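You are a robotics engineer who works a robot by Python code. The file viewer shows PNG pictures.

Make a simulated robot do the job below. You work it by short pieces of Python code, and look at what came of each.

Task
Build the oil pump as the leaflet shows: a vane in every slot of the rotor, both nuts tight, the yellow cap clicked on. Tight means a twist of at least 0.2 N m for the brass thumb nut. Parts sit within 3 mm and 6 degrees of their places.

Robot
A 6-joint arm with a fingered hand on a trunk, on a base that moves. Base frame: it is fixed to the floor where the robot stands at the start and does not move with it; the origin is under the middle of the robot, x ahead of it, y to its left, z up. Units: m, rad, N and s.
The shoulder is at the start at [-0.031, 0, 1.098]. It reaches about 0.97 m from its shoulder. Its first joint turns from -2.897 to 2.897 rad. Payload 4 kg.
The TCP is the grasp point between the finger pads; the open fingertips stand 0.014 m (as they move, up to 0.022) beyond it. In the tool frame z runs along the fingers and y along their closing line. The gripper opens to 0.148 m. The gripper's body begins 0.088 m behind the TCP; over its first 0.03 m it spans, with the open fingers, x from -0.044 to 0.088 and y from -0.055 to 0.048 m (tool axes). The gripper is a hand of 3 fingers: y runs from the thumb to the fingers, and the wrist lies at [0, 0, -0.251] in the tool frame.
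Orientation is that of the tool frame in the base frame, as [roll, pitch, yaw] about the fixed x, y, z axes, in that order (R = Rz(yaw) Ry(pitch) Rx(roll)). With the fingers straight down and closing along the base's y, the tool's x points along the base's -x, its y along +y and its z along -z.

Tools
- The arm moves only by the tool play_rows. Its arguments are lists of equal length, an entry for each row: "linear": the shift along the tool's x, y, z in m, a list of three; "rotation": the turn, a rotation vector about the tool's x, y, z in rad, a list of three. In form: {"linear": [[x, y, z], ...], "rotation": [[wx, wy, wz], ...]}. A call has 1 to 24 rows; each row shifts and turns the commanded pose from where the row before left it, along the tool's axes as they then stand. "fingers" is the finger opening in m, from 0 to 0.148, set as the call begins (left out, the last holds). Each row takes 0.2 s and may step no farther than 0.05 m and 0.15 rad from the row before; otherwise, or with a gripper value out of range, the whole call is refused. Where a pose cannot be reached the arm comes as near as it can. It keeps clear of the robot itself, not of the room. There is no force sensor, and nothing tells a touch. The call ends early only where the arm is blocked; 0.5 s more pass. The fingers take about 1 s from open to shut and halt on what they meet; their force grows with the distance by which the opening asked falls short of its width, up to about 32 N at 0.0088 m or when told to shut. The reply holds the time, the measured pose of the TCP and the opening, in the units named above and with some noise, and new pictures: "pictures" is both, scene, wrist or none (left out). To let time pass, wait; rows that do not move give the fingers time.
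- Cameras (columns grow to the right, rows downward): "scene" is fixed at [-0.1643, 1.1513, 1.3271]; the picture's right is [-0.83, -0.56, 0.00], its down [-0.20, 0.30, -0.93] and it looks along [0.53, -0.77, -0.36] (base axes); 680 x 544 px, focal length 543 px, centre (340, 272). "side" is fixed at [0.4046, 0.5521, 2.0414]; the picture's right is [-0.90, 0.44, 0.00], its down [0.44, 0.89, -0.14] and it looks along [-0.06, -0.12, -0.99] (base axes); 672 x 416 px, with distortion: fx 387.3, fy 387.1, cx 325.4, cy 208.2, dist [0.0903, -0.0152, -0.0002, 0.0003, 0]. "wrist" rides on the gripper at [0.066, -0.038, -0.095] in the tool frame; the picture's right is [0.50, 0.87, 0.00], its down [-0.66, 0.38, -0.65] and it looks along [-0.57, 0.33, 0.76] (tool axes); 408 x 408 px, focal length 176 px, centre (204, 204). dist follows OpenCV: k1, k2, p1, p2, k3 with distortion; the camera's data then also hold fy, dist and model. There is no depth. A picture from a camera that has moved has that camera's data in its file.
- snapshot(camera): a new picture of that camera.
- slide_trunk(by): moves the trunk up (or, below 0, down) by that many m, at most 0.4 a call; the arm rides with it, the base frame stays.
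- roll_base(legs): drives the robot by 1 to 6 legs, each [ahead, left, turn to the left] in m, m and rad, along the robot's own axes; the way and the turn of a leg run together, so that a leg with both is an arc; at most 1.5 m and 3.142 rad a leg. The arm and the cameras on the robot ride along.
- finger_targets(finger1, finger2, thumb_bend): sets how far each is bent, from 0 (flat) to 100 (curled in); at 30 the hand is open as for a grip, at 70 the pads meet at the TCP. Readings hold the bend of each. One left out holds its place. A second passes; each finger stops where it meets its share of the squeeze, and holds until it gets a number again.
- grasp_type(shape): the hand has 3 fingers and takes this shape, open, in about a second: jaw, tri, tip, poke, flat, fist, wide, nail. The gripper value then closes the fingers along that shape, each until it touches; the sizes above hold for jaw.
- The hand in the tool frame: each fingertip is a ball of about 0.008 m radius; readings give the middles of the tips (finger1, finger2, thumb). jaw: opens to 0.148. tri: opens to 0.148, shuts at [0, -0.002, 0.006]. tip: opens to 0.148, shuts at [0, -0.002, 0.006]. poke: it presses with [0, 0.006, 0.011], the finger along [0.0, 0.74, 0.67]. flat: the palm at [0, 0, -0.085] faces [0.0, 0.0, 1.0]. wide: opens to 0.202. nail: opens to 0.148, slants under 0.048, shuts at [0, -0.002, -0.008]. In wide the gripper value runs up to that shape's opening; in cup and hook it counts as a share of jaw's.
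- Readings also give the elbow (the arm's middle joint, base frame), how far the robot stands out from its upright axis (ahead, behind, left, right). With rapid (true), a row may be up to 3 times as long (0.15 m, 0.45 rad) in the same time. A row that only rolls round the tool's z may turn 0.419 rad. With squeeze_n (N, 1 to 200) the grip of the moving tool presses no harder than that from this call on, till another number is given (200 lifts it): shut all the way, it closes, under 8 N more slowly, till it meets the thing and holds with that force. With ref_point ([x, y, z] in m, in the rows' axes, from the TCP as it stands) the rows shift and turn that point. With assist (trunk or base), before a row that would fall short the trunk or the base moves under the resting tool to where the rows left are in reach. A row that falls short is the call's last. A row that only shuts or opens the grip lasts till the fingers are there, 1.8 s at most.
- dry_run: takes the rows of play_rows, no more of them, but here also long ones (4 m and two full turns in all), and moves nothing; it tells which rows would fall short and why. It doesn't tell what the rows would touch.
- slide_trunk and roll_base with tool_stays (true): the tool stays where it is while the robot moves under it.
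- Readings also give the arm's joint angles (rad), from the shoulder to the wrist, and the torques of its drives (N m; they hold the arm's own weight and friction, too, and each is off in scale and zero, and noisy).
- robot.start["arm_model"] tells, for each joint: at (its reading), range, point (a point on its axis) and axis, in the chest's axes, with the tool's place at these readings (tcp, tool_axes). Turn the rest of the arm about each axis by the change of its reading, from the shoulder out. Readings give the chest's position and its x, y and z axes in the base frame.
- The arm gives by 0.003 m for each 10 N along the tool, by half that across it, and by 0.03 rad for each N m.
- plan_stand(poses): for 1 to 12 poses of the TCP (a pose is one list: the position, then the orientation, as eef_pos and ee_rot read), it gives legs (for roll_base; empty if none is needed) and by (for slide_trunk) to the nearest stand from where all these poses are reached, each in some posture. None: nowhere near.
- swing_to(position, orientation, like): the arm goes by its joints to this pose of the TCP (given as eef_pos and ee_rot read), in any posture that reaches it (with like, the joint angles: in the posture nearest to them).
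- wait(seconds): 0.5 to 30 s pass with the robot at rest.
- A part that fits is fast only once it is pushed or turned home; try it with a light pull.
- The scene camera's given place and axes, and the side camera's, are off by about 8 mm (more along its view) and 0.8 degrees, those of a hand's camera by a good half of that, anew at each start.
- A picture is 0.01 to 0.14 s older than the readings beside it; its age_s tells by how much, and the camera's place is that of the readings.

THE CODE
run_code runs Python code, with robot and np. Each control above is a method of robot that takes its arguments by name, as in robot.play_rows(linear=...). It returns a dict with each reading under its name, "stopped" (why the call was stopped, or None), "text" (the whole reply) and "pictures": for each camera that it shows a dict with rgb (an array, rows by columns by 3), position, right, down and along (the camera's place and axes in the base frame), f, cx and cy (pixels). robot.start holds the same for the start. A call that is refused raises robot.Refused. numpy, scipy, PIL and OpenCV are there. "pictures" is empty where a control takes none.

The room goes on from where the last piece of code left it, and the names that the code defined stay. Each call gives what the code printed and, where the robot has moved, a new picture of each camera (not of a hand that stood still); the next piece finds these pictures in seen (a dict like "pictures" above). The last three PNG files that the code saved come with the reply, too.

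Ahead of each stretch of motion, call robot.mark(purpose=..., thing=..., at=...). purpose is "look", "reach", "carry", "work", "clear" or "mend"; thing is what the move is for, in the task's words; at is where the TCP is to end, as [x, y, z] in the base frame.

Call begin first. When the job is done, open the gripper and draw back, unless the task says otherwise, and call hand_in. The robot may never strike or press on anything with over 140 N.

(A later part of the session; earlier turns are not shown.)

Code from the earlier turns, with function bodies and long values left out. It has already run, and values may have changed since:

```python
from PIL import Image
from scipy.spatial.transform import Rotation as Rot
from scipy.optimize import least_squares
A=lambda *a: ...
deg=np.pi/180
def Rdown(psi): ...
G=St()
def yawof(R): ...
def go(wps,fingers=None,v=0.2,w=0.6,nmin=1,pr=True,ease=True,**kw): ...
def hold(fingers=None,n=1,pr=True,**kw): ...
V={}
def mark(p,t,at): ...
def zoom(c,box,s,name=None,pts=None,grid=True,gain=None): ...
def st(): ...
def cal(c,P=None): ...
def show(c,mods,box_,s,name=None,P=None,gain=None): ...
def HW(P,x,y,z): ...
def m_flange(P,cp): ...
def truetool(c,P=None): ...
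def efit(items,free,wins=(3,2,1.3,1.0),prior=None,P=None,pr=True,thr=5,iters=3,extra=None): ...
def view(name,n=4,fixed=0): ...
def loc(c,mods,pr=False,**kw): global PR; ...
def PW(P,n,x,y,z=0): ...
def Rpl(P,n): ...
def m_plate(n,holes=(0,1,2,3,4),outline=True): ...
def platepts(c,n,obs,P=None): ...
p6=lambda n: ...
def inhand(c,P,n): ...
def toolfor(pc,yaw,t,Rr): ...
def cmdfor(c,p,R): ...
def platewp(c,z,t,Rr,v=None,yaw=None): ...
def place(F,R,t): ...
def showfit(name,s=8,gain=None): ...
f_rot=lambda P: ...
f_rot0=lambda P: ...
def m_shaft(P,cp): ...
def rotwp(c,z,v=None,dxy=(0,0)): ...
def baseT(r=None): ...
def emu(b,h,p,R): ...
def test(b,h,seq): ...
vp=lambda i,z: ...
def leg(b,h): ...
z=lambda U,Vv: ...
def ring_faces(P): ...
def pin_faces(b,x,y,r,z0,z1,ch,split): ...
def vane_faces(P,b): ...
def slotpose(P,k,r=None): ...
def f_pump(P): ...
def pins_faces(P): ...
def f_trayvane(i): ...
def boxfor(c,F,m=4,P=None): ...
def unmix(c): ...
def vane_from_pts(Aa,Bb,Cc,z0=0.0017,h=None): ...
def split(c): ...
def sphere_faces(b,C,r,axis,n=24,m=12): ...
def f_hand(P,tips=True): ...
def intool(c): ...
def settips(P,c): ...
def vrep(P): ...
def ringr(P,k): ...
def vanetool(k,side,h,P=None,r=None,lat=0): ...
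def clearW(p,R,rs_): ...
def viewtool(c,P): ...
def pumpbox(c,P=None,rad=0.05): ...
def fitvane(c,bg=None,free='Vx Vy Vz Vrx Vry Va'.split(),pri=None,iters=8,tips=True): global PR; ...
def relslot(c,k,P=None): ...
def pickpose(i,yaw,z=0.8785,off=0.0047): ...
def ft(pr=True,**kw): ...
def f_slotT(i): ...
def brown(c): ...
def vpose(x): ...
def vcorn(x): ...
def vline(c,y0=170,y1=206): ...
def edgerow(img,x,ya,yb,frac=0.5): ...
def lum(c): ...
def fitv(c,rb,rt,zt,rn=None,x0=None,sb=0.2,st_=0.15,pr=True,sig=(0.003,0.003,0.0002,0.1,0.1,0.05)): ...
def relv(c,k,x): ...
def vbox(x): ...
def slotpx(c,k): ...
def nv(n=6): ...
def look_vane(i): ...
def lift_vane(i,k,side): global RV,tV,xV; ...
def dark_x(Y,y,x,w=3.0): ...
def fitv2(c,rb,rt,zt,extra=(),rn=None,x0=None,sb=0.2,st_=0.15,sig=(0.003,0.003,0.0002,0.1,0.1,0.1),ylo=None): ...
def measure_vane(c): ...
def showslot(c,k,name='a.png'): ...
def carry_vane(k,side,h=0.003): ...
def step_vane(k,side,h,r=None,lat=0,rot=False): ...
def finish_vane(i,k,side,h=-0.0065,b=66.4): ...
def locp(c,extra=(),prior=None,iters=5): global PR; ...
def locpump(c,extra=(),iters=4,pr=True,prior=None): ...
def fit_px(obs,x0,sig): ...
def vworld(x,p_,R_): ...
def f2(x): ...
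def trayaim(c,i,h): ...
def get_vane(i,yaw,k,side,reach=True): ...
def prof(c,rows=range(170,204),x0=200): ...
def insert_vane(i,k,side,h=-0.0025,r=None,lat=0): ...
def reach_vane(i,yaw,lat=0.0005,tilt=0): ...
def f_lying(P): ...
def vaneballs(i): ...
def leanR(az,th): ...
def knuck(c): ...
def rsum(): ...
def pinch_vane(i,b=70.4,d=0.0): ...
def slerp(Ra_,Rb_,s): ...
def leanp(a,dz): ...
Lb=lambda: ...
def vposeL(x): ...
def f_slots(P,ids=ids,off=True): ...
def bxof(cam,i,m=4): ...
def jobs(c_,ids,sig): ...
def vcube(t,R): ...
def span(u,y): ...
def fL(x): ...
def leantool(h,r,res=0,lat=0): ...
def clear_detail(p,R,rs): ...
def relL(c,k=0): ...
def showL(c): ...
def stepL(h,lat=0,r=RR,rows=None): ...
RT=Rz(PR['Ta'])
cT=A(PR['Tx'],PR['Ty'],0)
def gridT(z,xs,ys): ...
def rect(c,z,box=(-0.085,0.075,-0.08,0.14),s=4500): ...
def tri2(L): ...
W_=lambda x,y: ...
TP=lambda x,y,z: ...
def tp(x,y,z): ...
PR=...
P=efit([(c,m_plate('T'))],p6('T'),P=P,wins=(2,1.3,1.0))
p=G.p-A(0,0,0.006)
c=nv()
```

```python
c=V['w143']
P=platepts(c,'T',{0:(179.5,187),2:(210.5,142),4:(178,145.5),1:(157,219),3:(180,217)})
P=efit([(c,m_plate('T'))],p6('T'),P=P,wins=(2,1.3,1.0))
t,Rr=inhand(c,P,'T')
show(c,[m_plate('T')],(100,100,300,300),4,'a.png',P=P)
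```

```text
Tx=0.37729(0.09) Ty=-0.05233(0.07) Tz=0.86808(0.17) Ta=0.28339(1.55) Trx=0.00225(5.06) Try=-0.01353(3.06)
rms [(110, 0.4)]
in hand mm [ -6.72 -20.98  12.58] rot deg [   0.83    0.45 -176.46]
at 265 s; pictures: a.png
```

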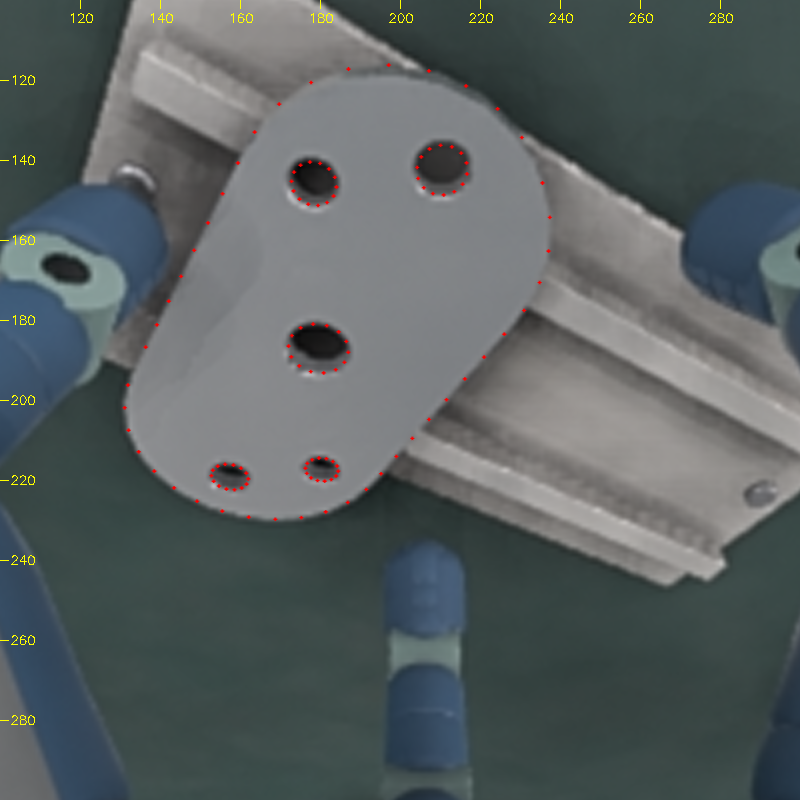

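```python
PR.update({k:P[k] for k in p6('T')})
print(RT.T@(PW(PR,'T',0,0)-cT)*1000, PR['Ta']/deg)
o=rect(c,PR['Tz']-0.006,box=(-0.09,0.06,-0.08,0.08),s=5500);Image.fromarray(o).save('a.png')
for n in ['w139','w140','w141']:
    p_,R_=truetool(V[n]);print(n,p_.round(4),V[n]['cmd'][0].round(4),V[n]['r']['eef_pos'])
print(G.r.keys()); print(G.r['text'])
```

```text
[-16.5308  -7.9711 868.0773] 16.237151160182528
w139 [0.2927 0.2546 0.9325] [0.2919 0.2558 0.933 ] [0.291, 0.2563, 0.9336]
w140 [ 0.4054 -0.0786  0.8725] [ 0.4025 -0.0776  0.8743] [0.4038, -0.0765, 0.8728]
w141 [ 0.3639 -0.034   0.874 ] [ 0.3629 -0.0342  0.8754] [0.3635, -0.0334, 0.8723]
dict_keys(['stopped', 'text', 'clock', 'eef_pos', 'ee_rot', 'opening', 'shape', 'bend', 'fingertips', 'joint angles', 'joint torques', 'elbow', "joints allow a turn about the tool's z of", 'trunk travel left (down, up)', 'robot x, y, heading', 'stands out', 'chest position', 'chest axes', 'pictures'])
clock: 264.8
eef_pos: [0.3642, -0.0335, 0.881]
ee_rot: [3.139, 0.003, -2.795]
opening: 0.1051
shape: jaw
bend: [42.0, 42.0, 41.0]
fingertips: [[0.0518, 0.0303, 0.0062], [-0.0524, 0.0299, 0.0063], [-0.0002, -0.0614, 0.0061]]
joint angles: [0.923, 0.569, 0.0, 1.77, 0.194, 0.717, -2.639]
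joint torques: [1.9, -16.77, 0.6, -4.3, -0.18, -0.27, -0.17]
elbow: [0.1646, 0.1273, 1.3654]
joints allow a turn about the tool's z of: [5.585, -0.349]
trunk travel left (down, up): [-0.25, 0.067]
robot x, y, heading: [-0.0403, 0.2546, 0.341]
stands out: [0.361, 0.293, 0.337, 0.488]
chest position: [-0.0991, 0.2326, 1.1024]
chest axes: [[0.9308, 0.3314, -0.1542], [-0.3354, 0.9421, 0.0], [0.1452, 0.0517, 0.988]]
at 265 s; pictures: a.png
```

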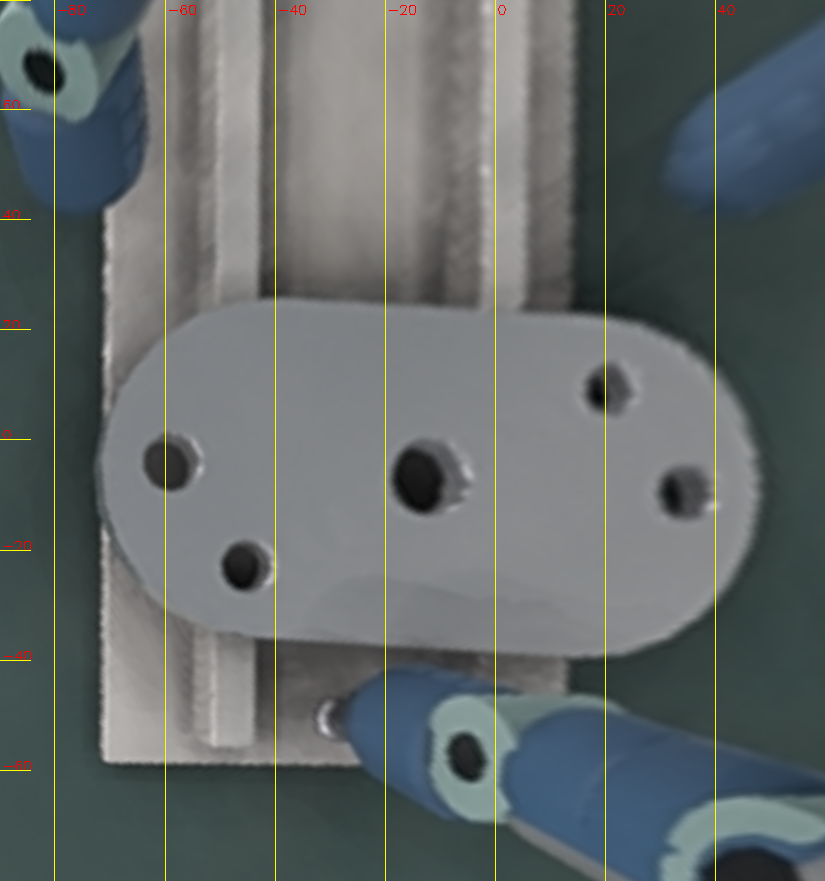

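```python
for z in (0.868,0.869,0.870,0.871):
    P=dict(PR);P.update(Tz=z,Trx=0.0,Try=0.0)
    cp=cal(c)['position'];X0=PW(PR,'T',0,0);X1=cp+(X0-cp)*(z-cp[2])/(X0[2]-cp[2]);P['Tx'],P['Ty']=X1[:2]
    P=efit([(c,m_plate('T'))],['Tx','Ty','Ta'],P=P,wins=(2,1.3,1.0))
    P=efit([(c,m_plate('T'))],p6('T'),P=P,wins=(1.3,1.0))
for n in ['w141']:
    cc=V[n];P=dict(PR);P.update(Tx=0.3696,Ty=-0.0447,Tz=0.8704,Ta=19.95*deg,Trx=0.,Try=0.)
    P=efit([(cc,m_plate('T'))],p6('T'),P=P,wins=(2,1.3,1.0));inhand(cc,P,'T')
    show(cc,[m_plate('T')],(100,90,300,290),4,'a.png',P=P)
P=efit([(c,m_plate('T',outline=False))],p6('T'),wins=(1.3,1.0))
P=efit([(c,m_plate('T',holes=()))],p6('T'),wins=(1.3,1.0))
show(c,[m_plate('T')],(120,105,250,240),8,'b.png',P=PR);
```

```text
Tx=0.37746(0.06) Ty=-0.05230(0.04) Ta=0.28577(1.52)
rms [(105, 0.44)]
Tx=0.37728(0.09) Ty=-0.05233(0.07) Tz=0.86809(0.17) Ta=0.28361(1.55) Trx=0.00151(5.07) Try=-0.01338(3.06)
rms [(109, 0.39)]
Tx=0.37683(0.05) Ty=-0.05262(0.04) Ta=0.28405(1.47)
rms [(110, 0.45)]
Tx=0.37725(0.09) Ty=-0.05232(0.07) Tz=0.86809(0.18) Ta=0.28196(1.55) Trx=0.00102(5.05) Try=-0.01439(3.04)
rms [(109, 0.39)]
Tx=0.37606(0.05) Ty=-0.05314(0.05) Ta=0.28520(1.50)
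rms [(106, 0.44)]
Tx=0.37698(0.11) Ty=-0.05244(0.08) Tz=0.86828(0.20) Ta=0.28186(1.54) Trx=0.00049(5.20) Try=-0.01662(3.17)
rms [(112, 0.42)]
Tx=0.37551(0.06) Ty=-0.05356(0.06) Ta=0.28587(1.64)
rms [(103, 0.58)]
Tx=0.37678(0.12) Ty=-0.05258(0.09) Tz=0.86850(0.22) Ta=0.28312(1.61) Trx=0.00136(5.29) Try=-0.01609(3.28)
rms [(109, 0.41)]
Tx=0.36970(0.07) Ty=-0.04451(0.07) Tz=0.86991(0.15) Ta=0.34497(1.52) Trx=0.00266(4.81) Try=-0.01382(2.88)
rms [(109, 0.39)]
in hand mm [ -1.88 -11.86   4.13] rot deg [   0.97    0.19 -179.96]
Tx=0.37584(0.20) Ty=-0.05340(0.16) Tz=0.87068(0.40) Ta=0.28590(1.69) Trx=-0.00848(8.28) Try=0.01191(5.75)
rms [(69, 0.38)]
Tx=0.37732(0.12) Ty=-0.05228(0.09) Tz=0.86827(0.29) Ta=0.28498(3.54) Trx=-0.00467(11.37) Try=-0.01420(4.29)
rms [(42, 0.25)]
at 265 s; pictures: a.png, b.png
```

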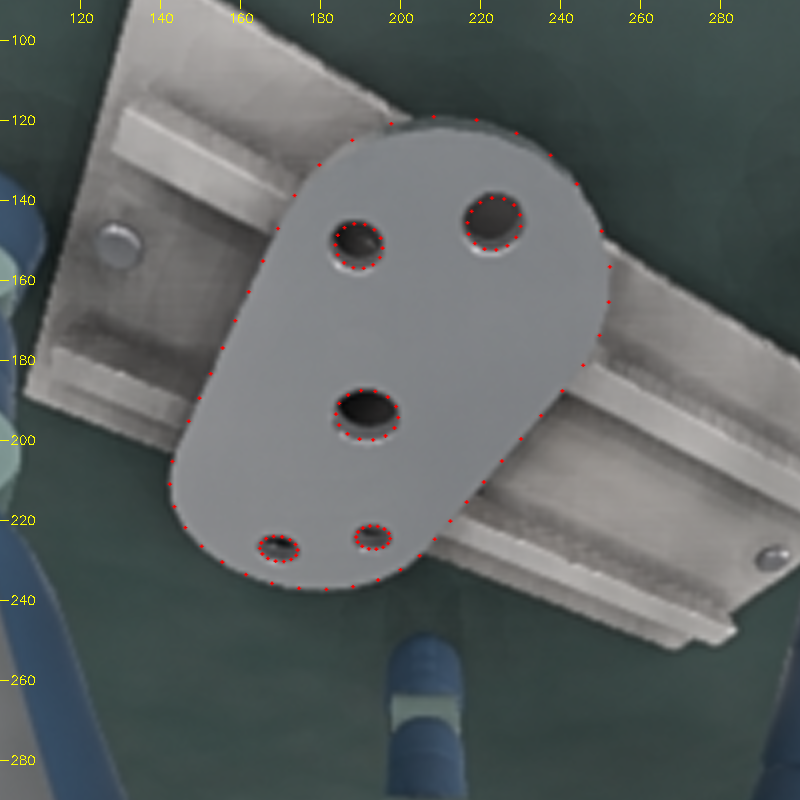

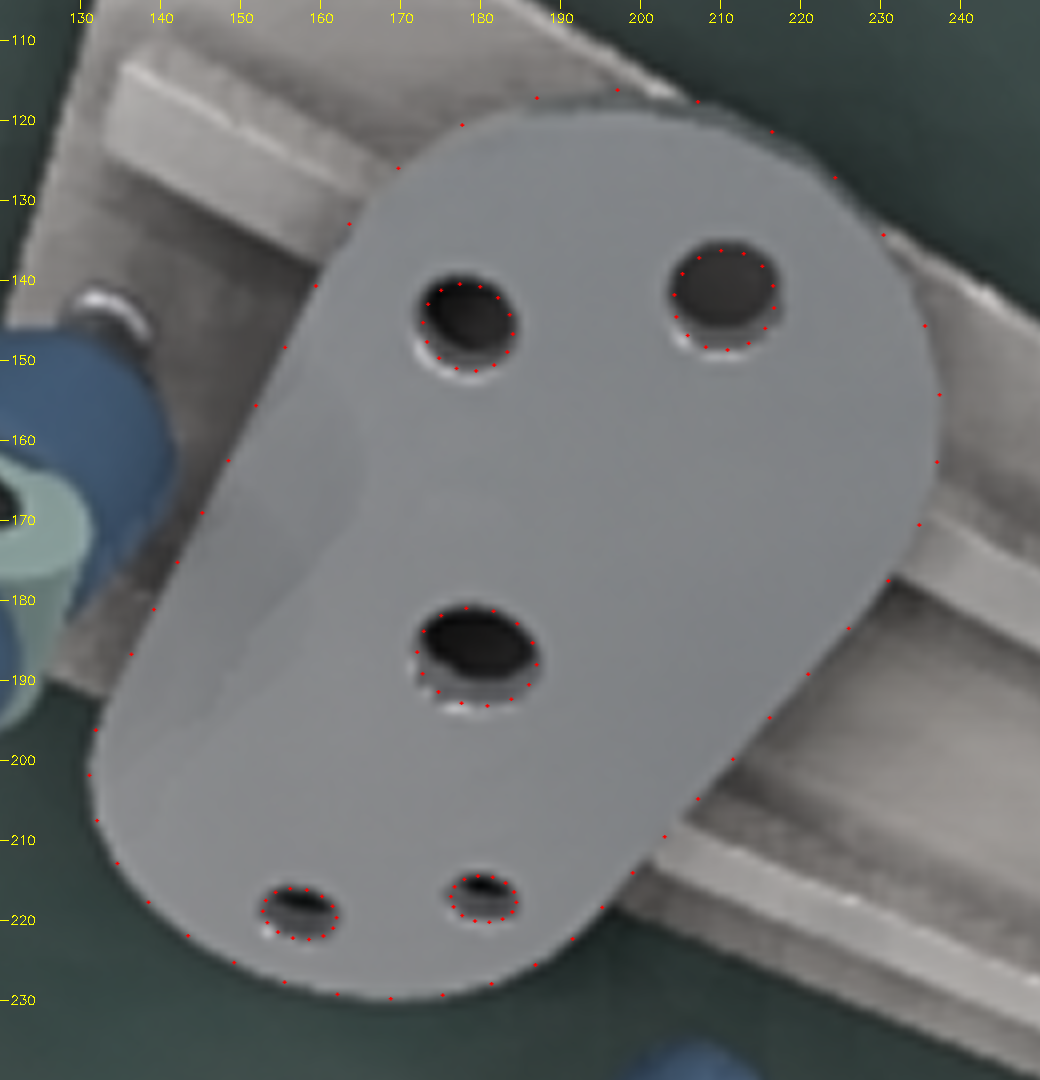

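```python
pt=TP(-22.0,2.5,0.8712)
p,R=cmdfor(c,pt,Rdown(199.5*deg));p[2]=0.8739
print(p,yawof(R))
mark('mend','steel plate',p)
go([(p,R)],fingers=0.096,v=0.04);st()
hold(fingers=0.069,squeeze_n=20,n=2);st()
c=nv()
P=dict(PR);P=efit([(c,m_plate('T'))],p6('T'),P=P,wins=(3,2,1.3,1.0));t,Rr=inhand(c,P,'T')
show(c,[m_plate('T')],(100,90,300,290),4,'a.png',P=P);
```

```text
[ 0.3677 -0.0437  0.8739] -2.806889888200308
t=266.0 pos=[ 0.3693 -0.043   0.8705] yaw=-160.54 meas-cmd(mm)=[ 1.62  0.68 -3.4 ] rot(deg)=[0.2  0.49 0.28] open=0.0951 j=[0.927, 0.607, 0.0, 1.731, 0.182, 0.721, -2.625] stop=None
  cam-tool [ 0.3695 -0.0436  0.8714] yaw -160.73 tilt [-0.19 -0.18] true-cmd mm [ 1.86  0.13 -2.45] deg [0.1  0.35 0.1 ] tips [[0.0481, 0.0288, 0.0063], [-0.0482, 0.0282, 0.0061], [-0.0006, -0.0571, 0.0067]] tq [2.15, -17.69, 0.61, -4.03, -0.18, -0.36, -0.17]
t=267.3 pos=[ 0.369  -0.0428  0.8706] yaw=-160.54 meas-cmd(mm)=[ 1.32  0.88 -3.3 ] rot(deg)=[0.2  0.49 0.28] open=0.0711 j=[0.927, 0.607, 0.0, 1.731, 0.182, 0.721, -2.625] stop=None
  cam-tool [ 0.3693 -0.0433  0.8715] yaw -160.71 tilt [-0.22 -0.16] true-cmd mm [ 1.6   0.39 -2.44] deg [0.13 0.37 0.11] tips [[0.035, 0.0221, 0.0047], [-0.0334, 0.0204, 0.0058], [-0.0004, -0.0459, 0.0051]] tq [2.12, -17.49, 0.73, -4.78, -0.11, -0.38, -0.14]
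Tx=0.37641(0.18) Ty=-0.05292(0.22) Tz=0.87255(0.35) Ta=0.25668(4.32) Trx=-0.05136(8.01) Try=-0.01670(4.82)
rms [(43, 0.61)]
in hand mm [ -3.54 -11.44  -1.1 ] rot deg [   0.47    4.61 -175.35]
at 267 s; pictures: scene, wrist, side, a.png
```

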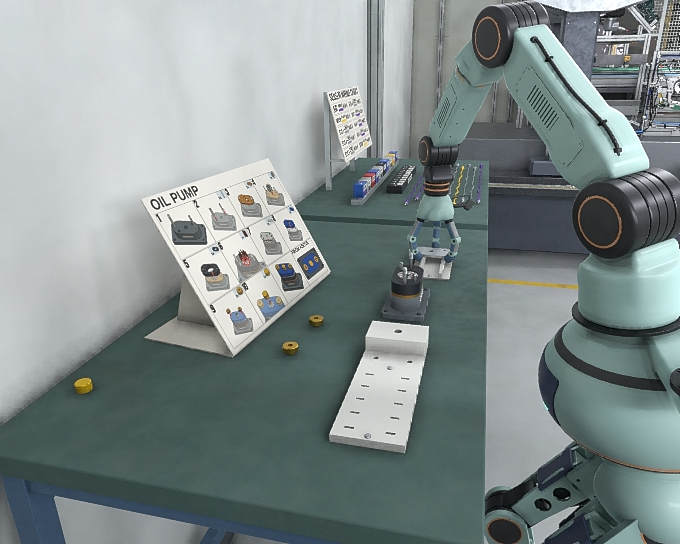

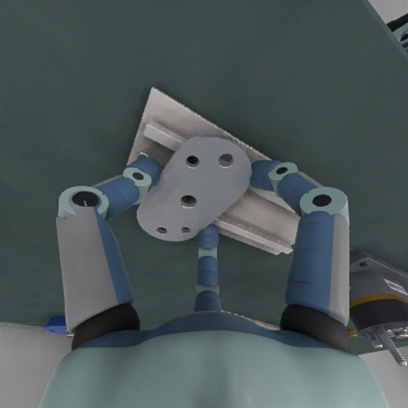

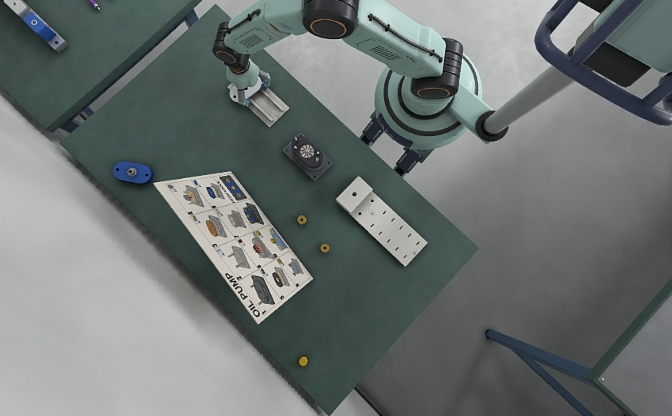

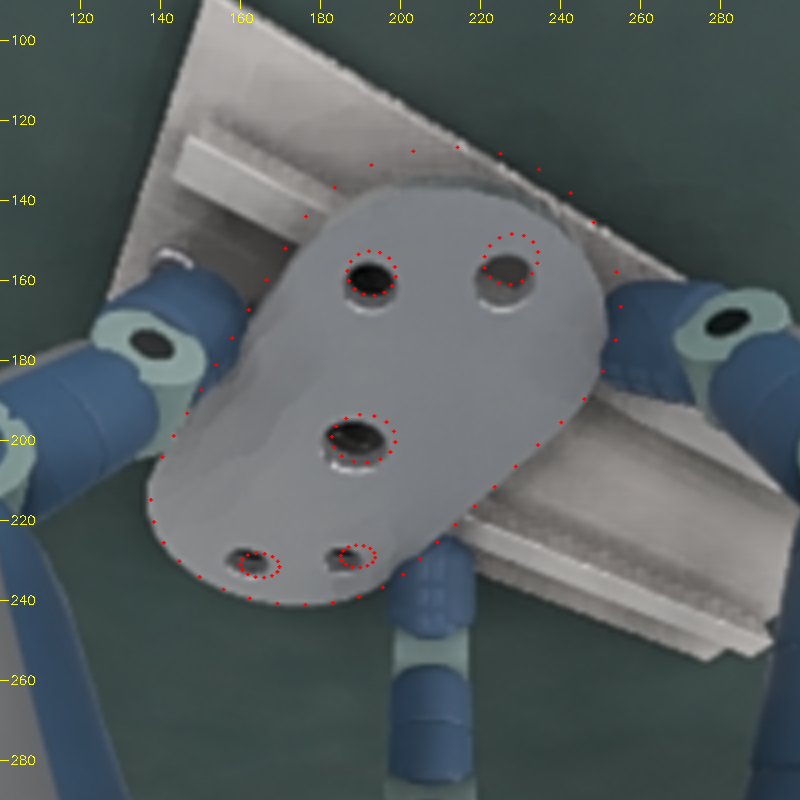

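```python
P=platepts(c,'T',{0:(188.5,201),2:(226,160),4:(192.5,161.5),1:(162,230.5),3:(186,229.5)})
P=efit([(c,m_plate('T'))],p6('T'),P=P,wins=(2,1.3,1.0));t,Rr=inhand(c,P,'T')
show(c,[m_plate('T')],(100,90,300,290),4,'a.png',P=P);print(G.r['bend'])
```

```text
Tx=0.38056(0.13) Ty=-0.05130(0.13) Tz=0.86959(0.24) Ta=0.21104(2.06) Trx=0.00064(5.10) Try=0.00428(3.02)
rms [(97, 0.41)]
in hand mm [ -8.01 -11.28   1.84] rot deg [   0.04   -0.29 -172.8 ]
[52.0, 54.0, 49.0]
at 267 s; pictures: a.png
```

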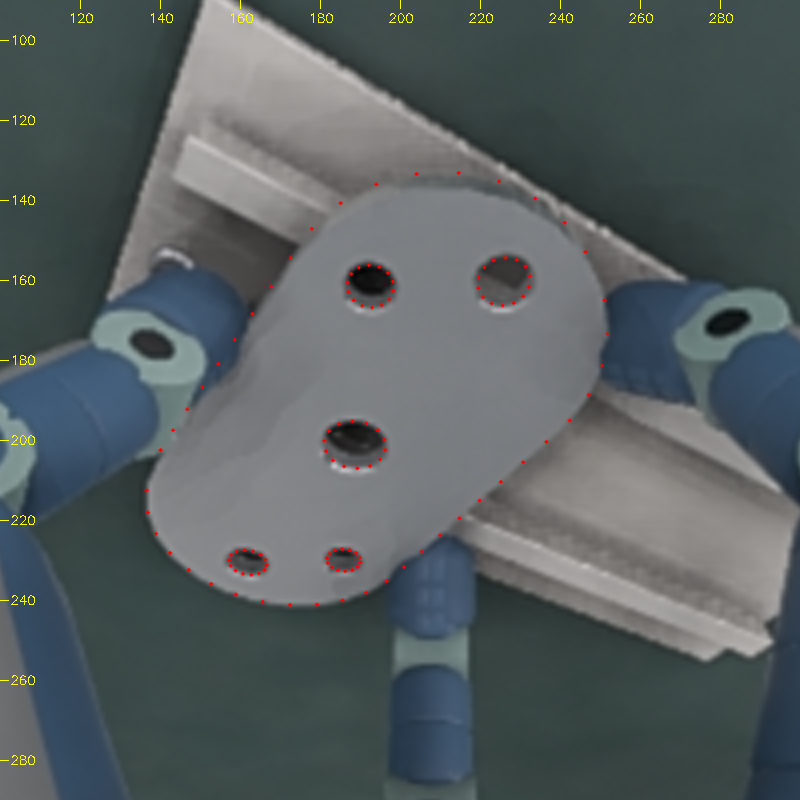

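```python
PR.update({k:P[k] for k in p6('T')})
def pred(c,n,t,Rr,P=None):
    P=dict(P or PR);p_,R_=truetool(c,P);X=p_+R_@t;R=R_@Rr
    ks=p6(n);P[ks[0]],P[ks[1]],P[ks[2]]=X
    def f(x):
        P[ks[3]],P[ks[4]],P[ks[5]]=x;return Rot.from_matrix(Rpl(P,n)@R.T).as_rotvec()
    s=least_squares(f,[np.arctan2(R[1,0],R[0,0]),0,0]);f(s.x);return P
p=G.p+A(0,0,0.012)
mark('carry','steel plate',A(PR['hx'],PR['hy'],0.93) if 'hx' in PR else A(0.303,0.231,0.93))
go([(p,None)],v=0.04);st()
c=nv(4)
P=efit([(c,m_plate('T'))],p6('T'),P=pred(c,'T',t,Rr),wins=(3,2,1.3,1.0));t2,Rr2=inhand(c,P,'T')
show(c,[m_plate('T')],(100,90,300,290),4,'a.png',P=P);
```

```text
t=268.2 pos=[ 0.3693 -0.0418  0.8828] yaw=-160.66 meas-cmd(mm)=[ 1.62  1.88 -3.1 ] rot(deg)=[0.2  0.49 0.16] open=0.0719 j=[0.929, 0.586, 0.0, 1.731, 0.178, 0.742, -2.621] stop=None
  cam-tool [ 0.3687 -0.0435  0.8825] yaw -160.63 tilt [-0.31 -0.1 ] true-cmd mm [ 1.06  0.15 -3.37] deg [0.19 0.47 0.19] tips [[0.0367, 0.02, 0.0053], [-0.0337, 0.0202, 0.0054], [0.0002, -0.0467, 0.0061]] tq [2.1, -17.37, 0.63, -4.99, -0.19, -0.22, -0.15]
Tx=0.38080(0.12) Ty=-0.05206(0.10) Tz=0.87976(0.22) Ta=0.20883(1.80) Trx=-0.00317(5.22) Try=0.00453(2.90)
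rms [(94, 0.38)]
in hand mm [ -8.56 -12.04   2.72] rot deg [   0.05    0.14 -172.6 ]
at 268 s; pictures: scene, wrist, side, a.png
```

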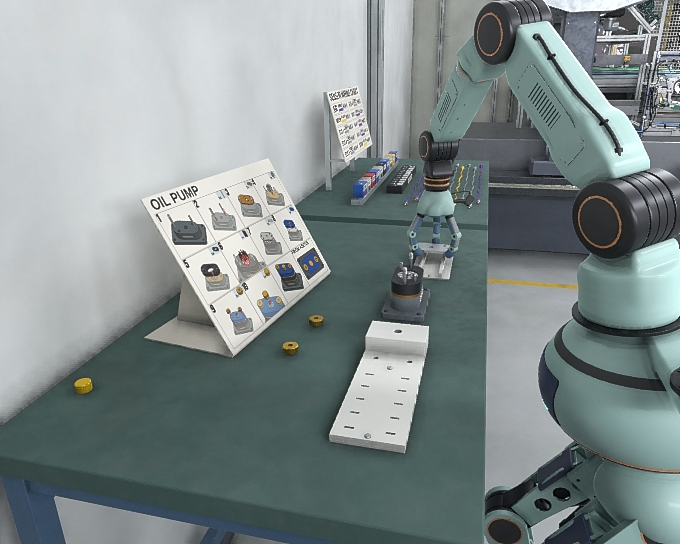

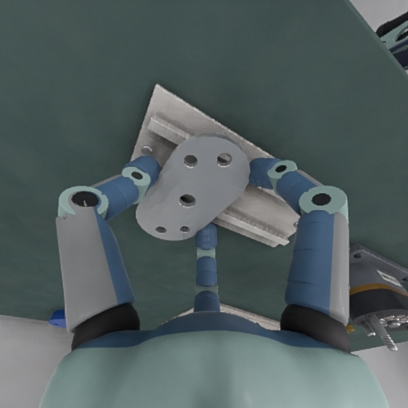

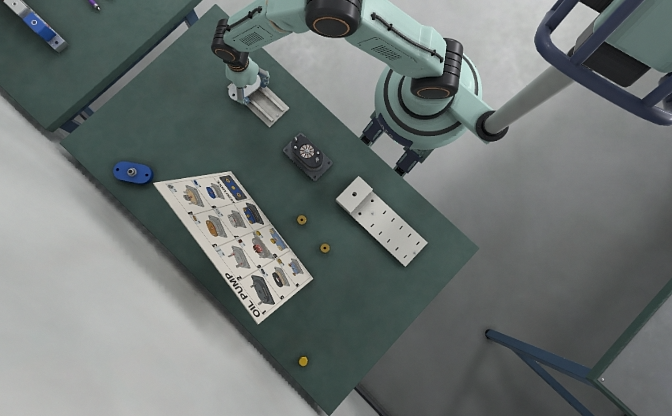

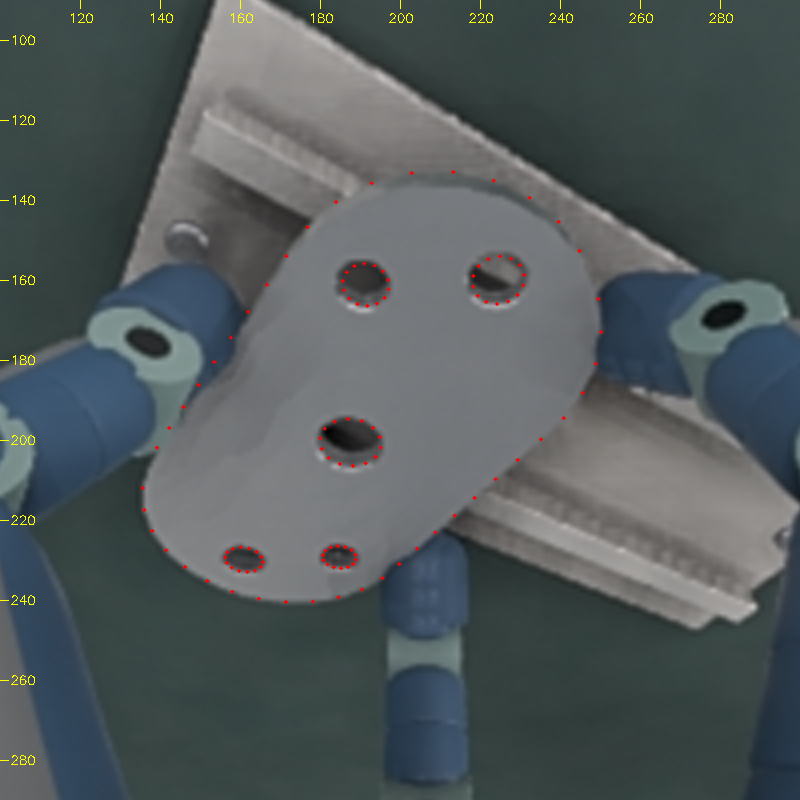

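```python
PR.update({k:P[k] for k in p6('T')});t,Rr=t2,Rr2
YP=PR['hyaw']-np.pi
pg,Rg=toolfor(HW(PR,0,0,0.9690),YP,t,Rr); pg=pg-A(0.0018,0,-0.0025)
print(pg,yawof(Rg)/deg)
R0=G.R.copy()
wps=[(G.p+A(-0.003,0.012,0.05),slerp(R0,Rg,0.05)),(A(0.335,0.09,0.992),slerp(R0,Rg,0.6)),(pg+A(0.003,-0.02,0.014),slerp(R0,Rg,0.98)),(pg,Rg,0.06)]
mark('carry','steel plate',pg)
go(wps,v=0.15,w=0.55);st()
c=nv(6)
loc(c,[m_flange])
P=efit([(c,m_plate('T'))],p6('T'),P=pred(c,'T',t,Rr),wins=(3,2,1.3,1.0));t2,Rr2=inhand(c,P,'T')
show(c,[m_plate('T'),m_flange],(80,70,330,320),4,'a.png',P=P);
```

```text
[0.308  0.2443 0.9742] 116.78565332799897
t=272.1 pos=[0.3082 0.2444 0.9729] yaw=117.28 meas-cmd(mm)=[ 0.19  0.14 -1.34] rot(deg)=[-0.06  0.31  0.5 ] open=0.0723 j=[0.356, 0.077, 0.0, 2.189, 0.08, 0.737, -0.548] stop=None
  cam-tool [0.308  0.2437 0.9718] yaw 117.35 tilt [-0.22  0.05] true-cmd mm [-0.01 -0.54 -2.43] deg [-0.02  0.3   0.56] tips [[0.0355, 0.0194, 0.005], [-0.0343, 0.0182, 0.0056], [-0.0004, -0.0468, 0.0053]] tq [0.8, -10.27, 0.67, -4.83, -0.09, -0.22, -0.17]
w146 [0.3081 0.2442 0.9724] cam [-0.1  -0.47 -0.54] eef [0.09 0.21 0.54] cmd [-0.09  0.07  1.88] tilt [-0.22  0.05] yaw 117.35
Tx=0.30091(0.11) Ty=0.22975(0.10) Tz=0.96989(0.21) Ta=-1.23589(1.80) Trx=0.00835(2.88) Try=-0.00284(5.34)
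rms [(98, 0.4)]
in hand mm [ -9.52 -13.02   2.49] rot deg [  -0.36   -0.78 -171.84]
at 272 s; pictures: scene, wrist, side, a.png
```

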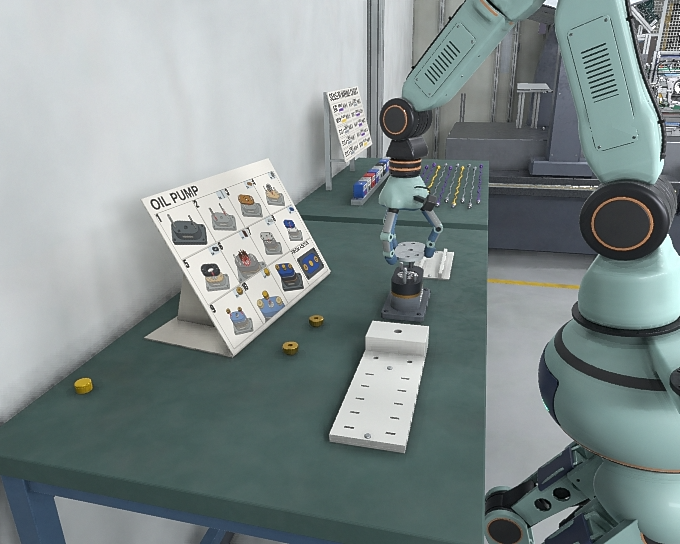

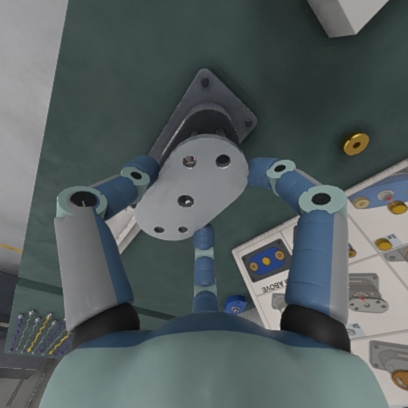

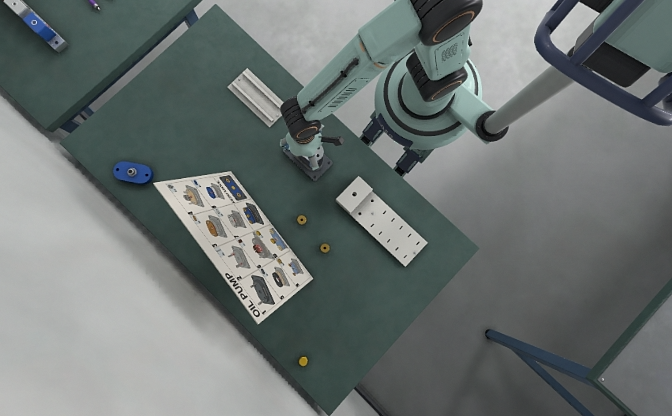

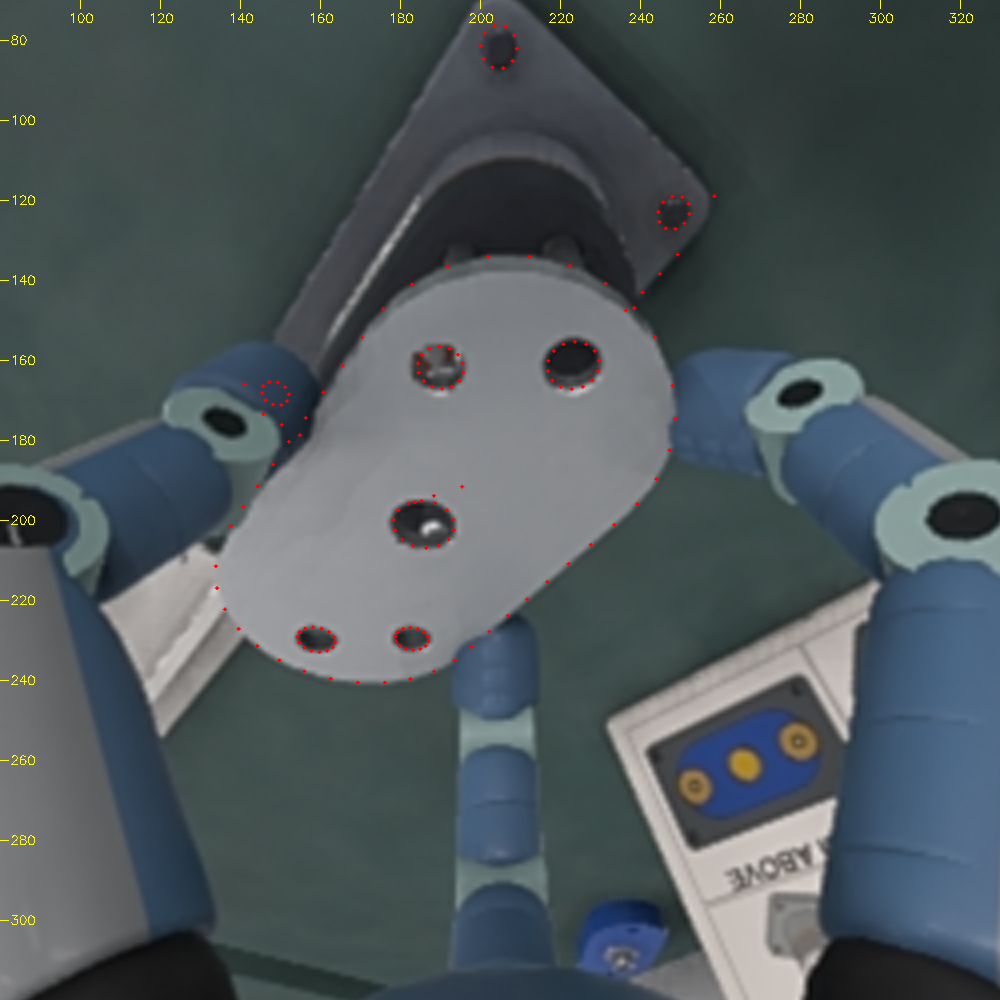

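```python
PR.update({k:P[k] for k in p6('T')});t,Rr=t2,Rr2
w1=platewp(c,0.9630,t,Rr,0.02,YP);w2=platewp(c,0.9480,t,Rr,0.02,YP)
print(w1[0]-G.p,(Rot.from_matrix(w1[1]@G.R.T).as_rotvec()/deg).round(2))
go([w1,w2]);st()
c=nv(6)
loc(c,[m_flange])
P=efit([(c,m_plate('T',holes=(0,3,4)))],p6('T'),P=pred(c,'T',t,Rr),wins=(3,2,1.3,1.0));t2,Rr2=inhand(c,P,'T')
show(c,[m_plate('T'),m_flange],(80,70,330,320),4,'a.png',P=P);
```

```text
[ 0.002   0.0015 -0.007 ] [-0.48  0.16  0.2 ]
t=274.2 pos=[0.3099 0.2458 0.9507] yaw=117.34 meas-cmd(mm)=[-0.08  0.06 -1.51] rot(deg)=[0.06 0.22 0.36] open=0.0723 j=[0.346, 0.127, 0.0, 2.197, 0.073, 0.677, -0.534] stop=None
  cam-tool [0.3113 0.246  0.9498] yaw 117.26 tilt [-0.37 -0.41] true-cmd mm [ 1.31  0.21 -2.42] deg [0.   0.28 0.27] tips [[0.0355, 0.0194, 0.005], [-0.0343, 0.0182, 0.0056], [-0.0004, -0.0468, 0.0053]] tq [0.22, -10.55, 0.48, -4.17, -0.17, -0.28, -0.17]
w147 [0.3113 0.2457 0.9503] cam [ 0.02  0.24 -0.53] eef [-1.37  0.09  0.38] cmd [-1.29  0.02  1.89] tilt [-0.37 -0.41] yaw 117.26
Tx=0.30393(0.11) Ty=0.23129(0.11) Tz=0.94818(0.21) Ta=-1.23906(2.28) Trx=0.00218(3.30) Try=0.00182(5.38)
rms [(70, 0.3)]
in hand mm [ -9.45 -13.11   2.29] rot deg [  -0.59   -0.68 -171.75]
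at 274 s; pictures: scene, wrist, side, a.png
```

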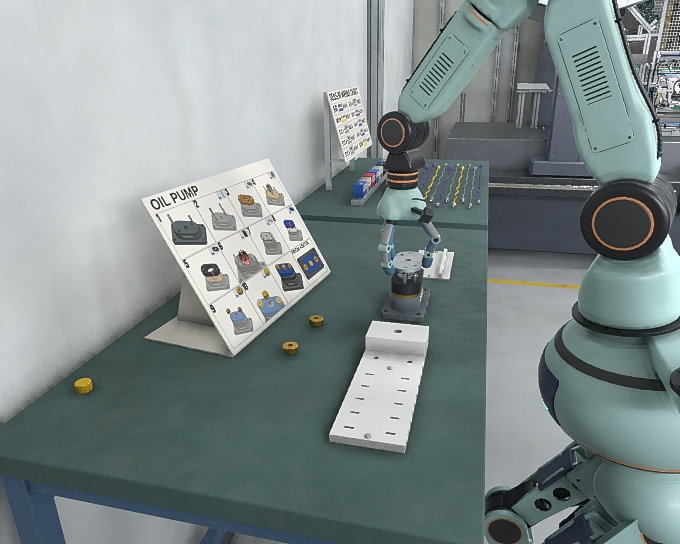

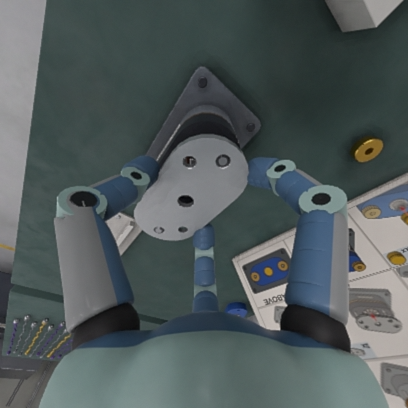

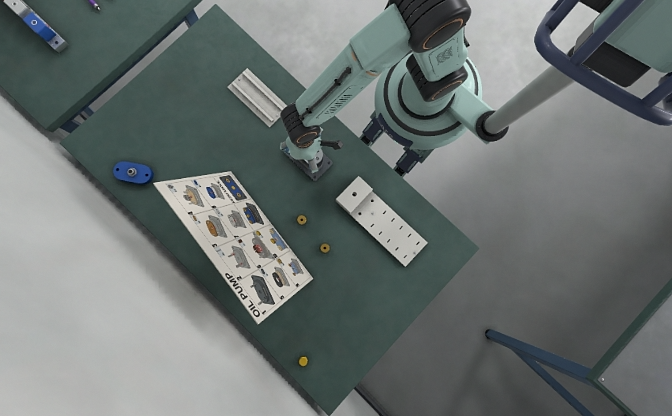

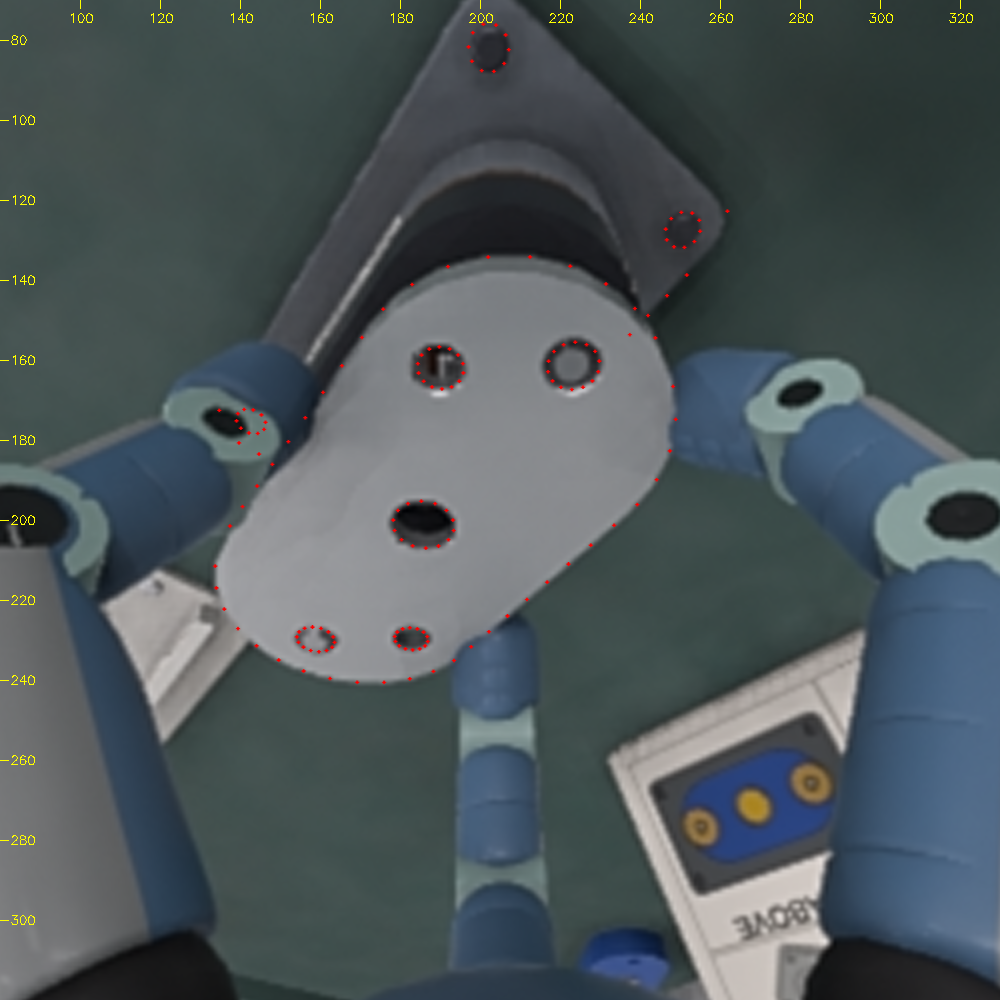

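```python
PR.update({k:P[k] for k in p6('T')});t,Rr=t2,Rr2
w1=platewp(c,0.9400,t,Rr,0.02,YP);w2=platewp(c,0.9265,t,Rr,0.015,YP)
d=A(0.0004,0,0)
print(w1[0]-G.p,(Rot.from_matrix(w1[1]@G.R.T).as_rotvec()/deg).round(2))
go([(w1[0]+d,)+w1[1:],(w2[0]+d,)+w2[1:]]);st()
c=nv(6)
loc(c,[m_flange])
P=efit([(c,m_plate('T',holes=(0,)))],p6('T'),P=pred(c,'T',t,Rr),wins=(3,2,1.3,1.0));t2,Rr2=inhand(c,P,'T')
show(c,[m_plate('T'),m_flange],(80,70,330,320),4,'a.png',P=P);
```

```text
[-0.0011 -0.0001 -0.0082] [-0.12 -0.1   0.38]
t=276.4 pos=[0.3094 0.2466 0.9293] yaw=117.34 meas-cmd(mm)=[ 0.13  0.92 -1.21] rot(deg)=[ 0.29  0.38 -0.02] open=0.0718 j=[0.342, 0.173, 0.0, 2.217, 0.08, 0.613, -0.538] stop=None
  cam-tool [0.31   0.2456 0.9292] yaw 117.34 tilt [-0.31 -0.23] true-cmd mm [ 0.77 -0.04 -1.3 ] deg [ 0.31  0.33 -0.02] tips [[0.0355, 0.0194, 0.005], [-0.0343, 0.0182, 0.0056], [-0.0004, -0.0468, 0.0053]] tq [0.26, -11.56, 0.66, -4.09, -0.13, -0.19, -0.17]
w148 [0.31   0.2456 0.9295] cam [ 0.01  0.04 -0.33] eef [-0.64  1.   -0.25] cmd [-0.76  0.08  0.97] tilt [-0.31 -0.23] yaw 117.34
Tx=0.30301(0.11) Ty=0.23081(0.12) Tz=0.92663(0.24) Ta=-1.24298(3.95) Trx=-0.00132(3.70) Try=-0.01079(8.04)
rms [(44, 0.29)]
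in hand mm [ -9.91 -13.01   3.01] rot deg [   0.33   -1.37 -171.44]
at 276 s; pictures: scene, wrist, side, a.png
```

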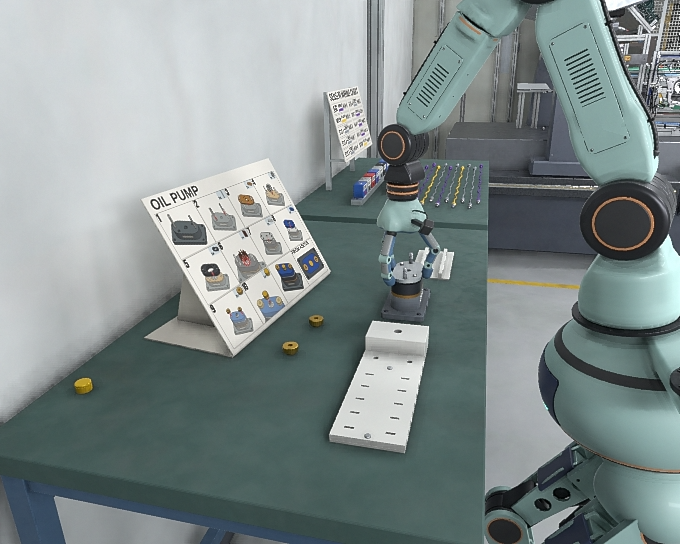

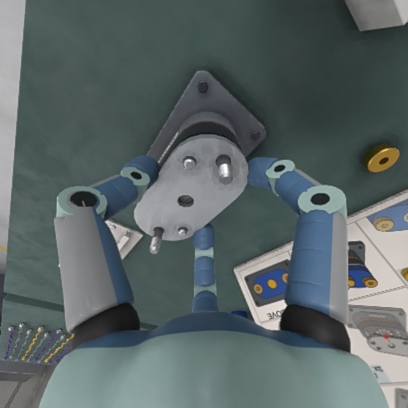

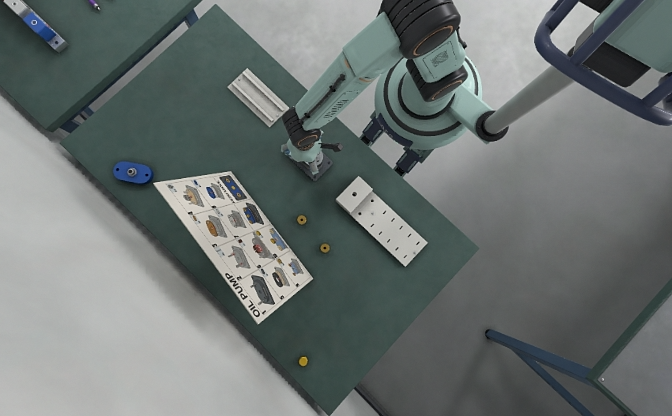

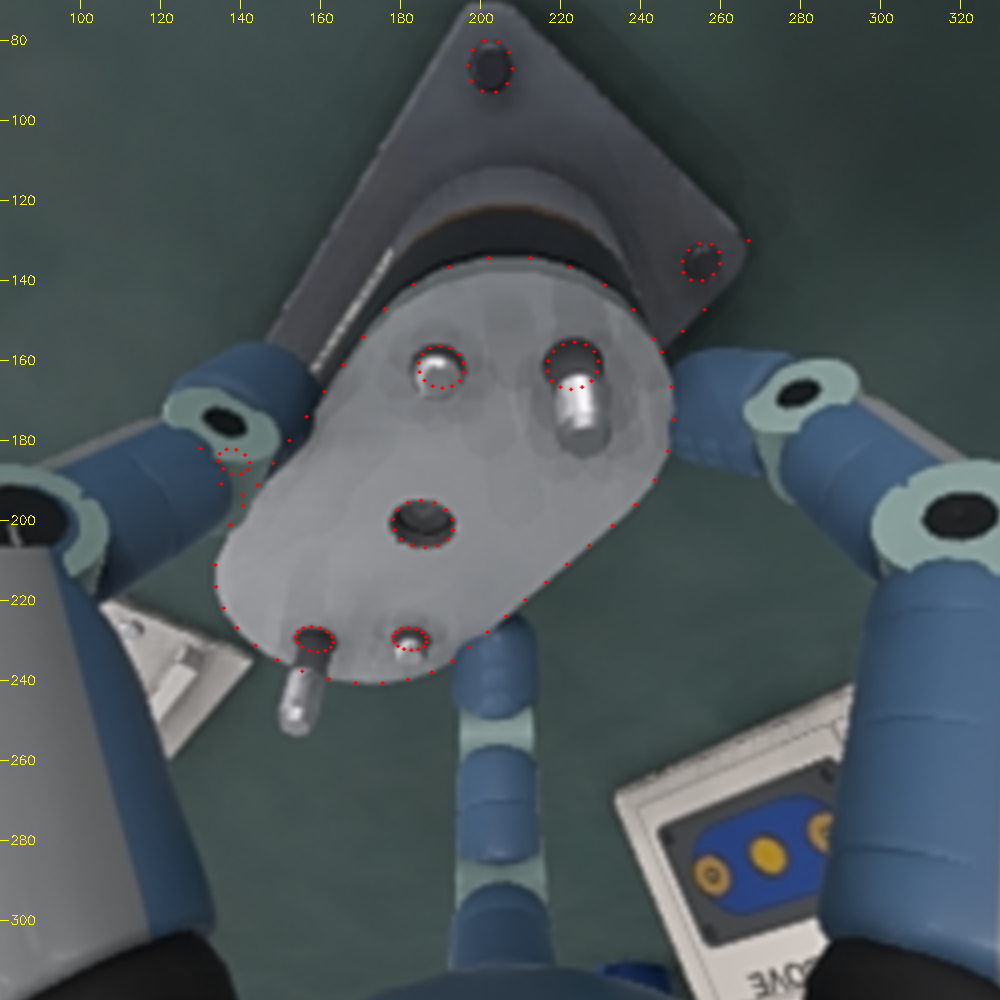

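```python
go([(G.p-A(0,0,0.003),None)],v=0.012);st()
mark('clear','steel plate',G.p+A(0,0,0.06))
hold(fingers=0.104);st()
c=nv(6)
loc(c,[m_flange])
P=efit([(c,m_plate('T',holes=(0,)))],p6('T'),P=pred(c,'T',t,Rr),wins=(3,2,1.3,1.0));t2,Rr2=inhand(c,P,'T')
show(c,[m_plate('T'),m_flange],(80,70,330,320),4,'a.png',P=P);
```

```text
t=277.3 pos=[0.31   0.2456 0.9258] yaw=117.34 meas-cmd(mm)=[ 0.73 -0.08 -1.71] rot(deg)=[ 0.19  0.33 -0.02] open=0.0716 j=[0.342, 0.178, 0.0, 2.22, 0.08, 0.604, -0.539] stop=None
  cam-tool [0.3097 0.2457 0.9264] yaw 117.22 tilt [-0.32 -0.34] true-cmd mm [ 0.38  0.05 -1.12] deg [ 0.2   0.34 -0.14] tips [[0.0364, 0.0191, 0.0062], [-0.0343, 0.0182, 0.0056], [-0.0004, -0.0468, 0.0053]] tq [0.06, -11.63, 0.78, -3.38, -0.25, -0.23, -0.13]
t=278.6 pos=[0.3099 0.2455 0.9259] yaw=117.34 meas-cmd(mm)=[ 0.63 -0.18 -1.61] rot(deg)=[ 0.13  0.43 -0.02] open=0.1008 j=[0.342, 0.178, 0.0, 2.22, 0.08, 0.606, -0.539] stop=None
  cam-tool [0.3096 0.2457 0.9265] yaw 117.22 tilt [-0.33 -0.34] true-cmd mm [ 0.36  0.04 -1.04] deg [ 0.19  0.35 -0.14] tips [[0.0518, 0.0287, 0.0052], [-0.0519, 0.0298, 0.0054], [0.0, -0.0601, 0.0053]] tq [0.22, -11.01, 0.57, -3.94, -0.14, -0.23, -0.16]
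w149 [0.3097 0.2453 0.9266] cam [-0.11  0.46 -0.1 ] eef [ 0.16  0.23 -0.68] cmd [-0.46  0.42  0.94] tilt [-0.33 -0.34] yaw 117.22
Tx=0.30302(0.09) Ty=0.23102(0.11) Tz=0.92361(0.25) Ta=-1.23401(3.66) Trx=-0.01911(3.53) Try=0.00607(8.44)
rms [(57, 0.38)]
in hand mm [ -9.59 -12.47   3.1 ] rot deg [   1.03    0.47 -172.07]
at 279 s; pictures: scene, wrist, side, a.png
```

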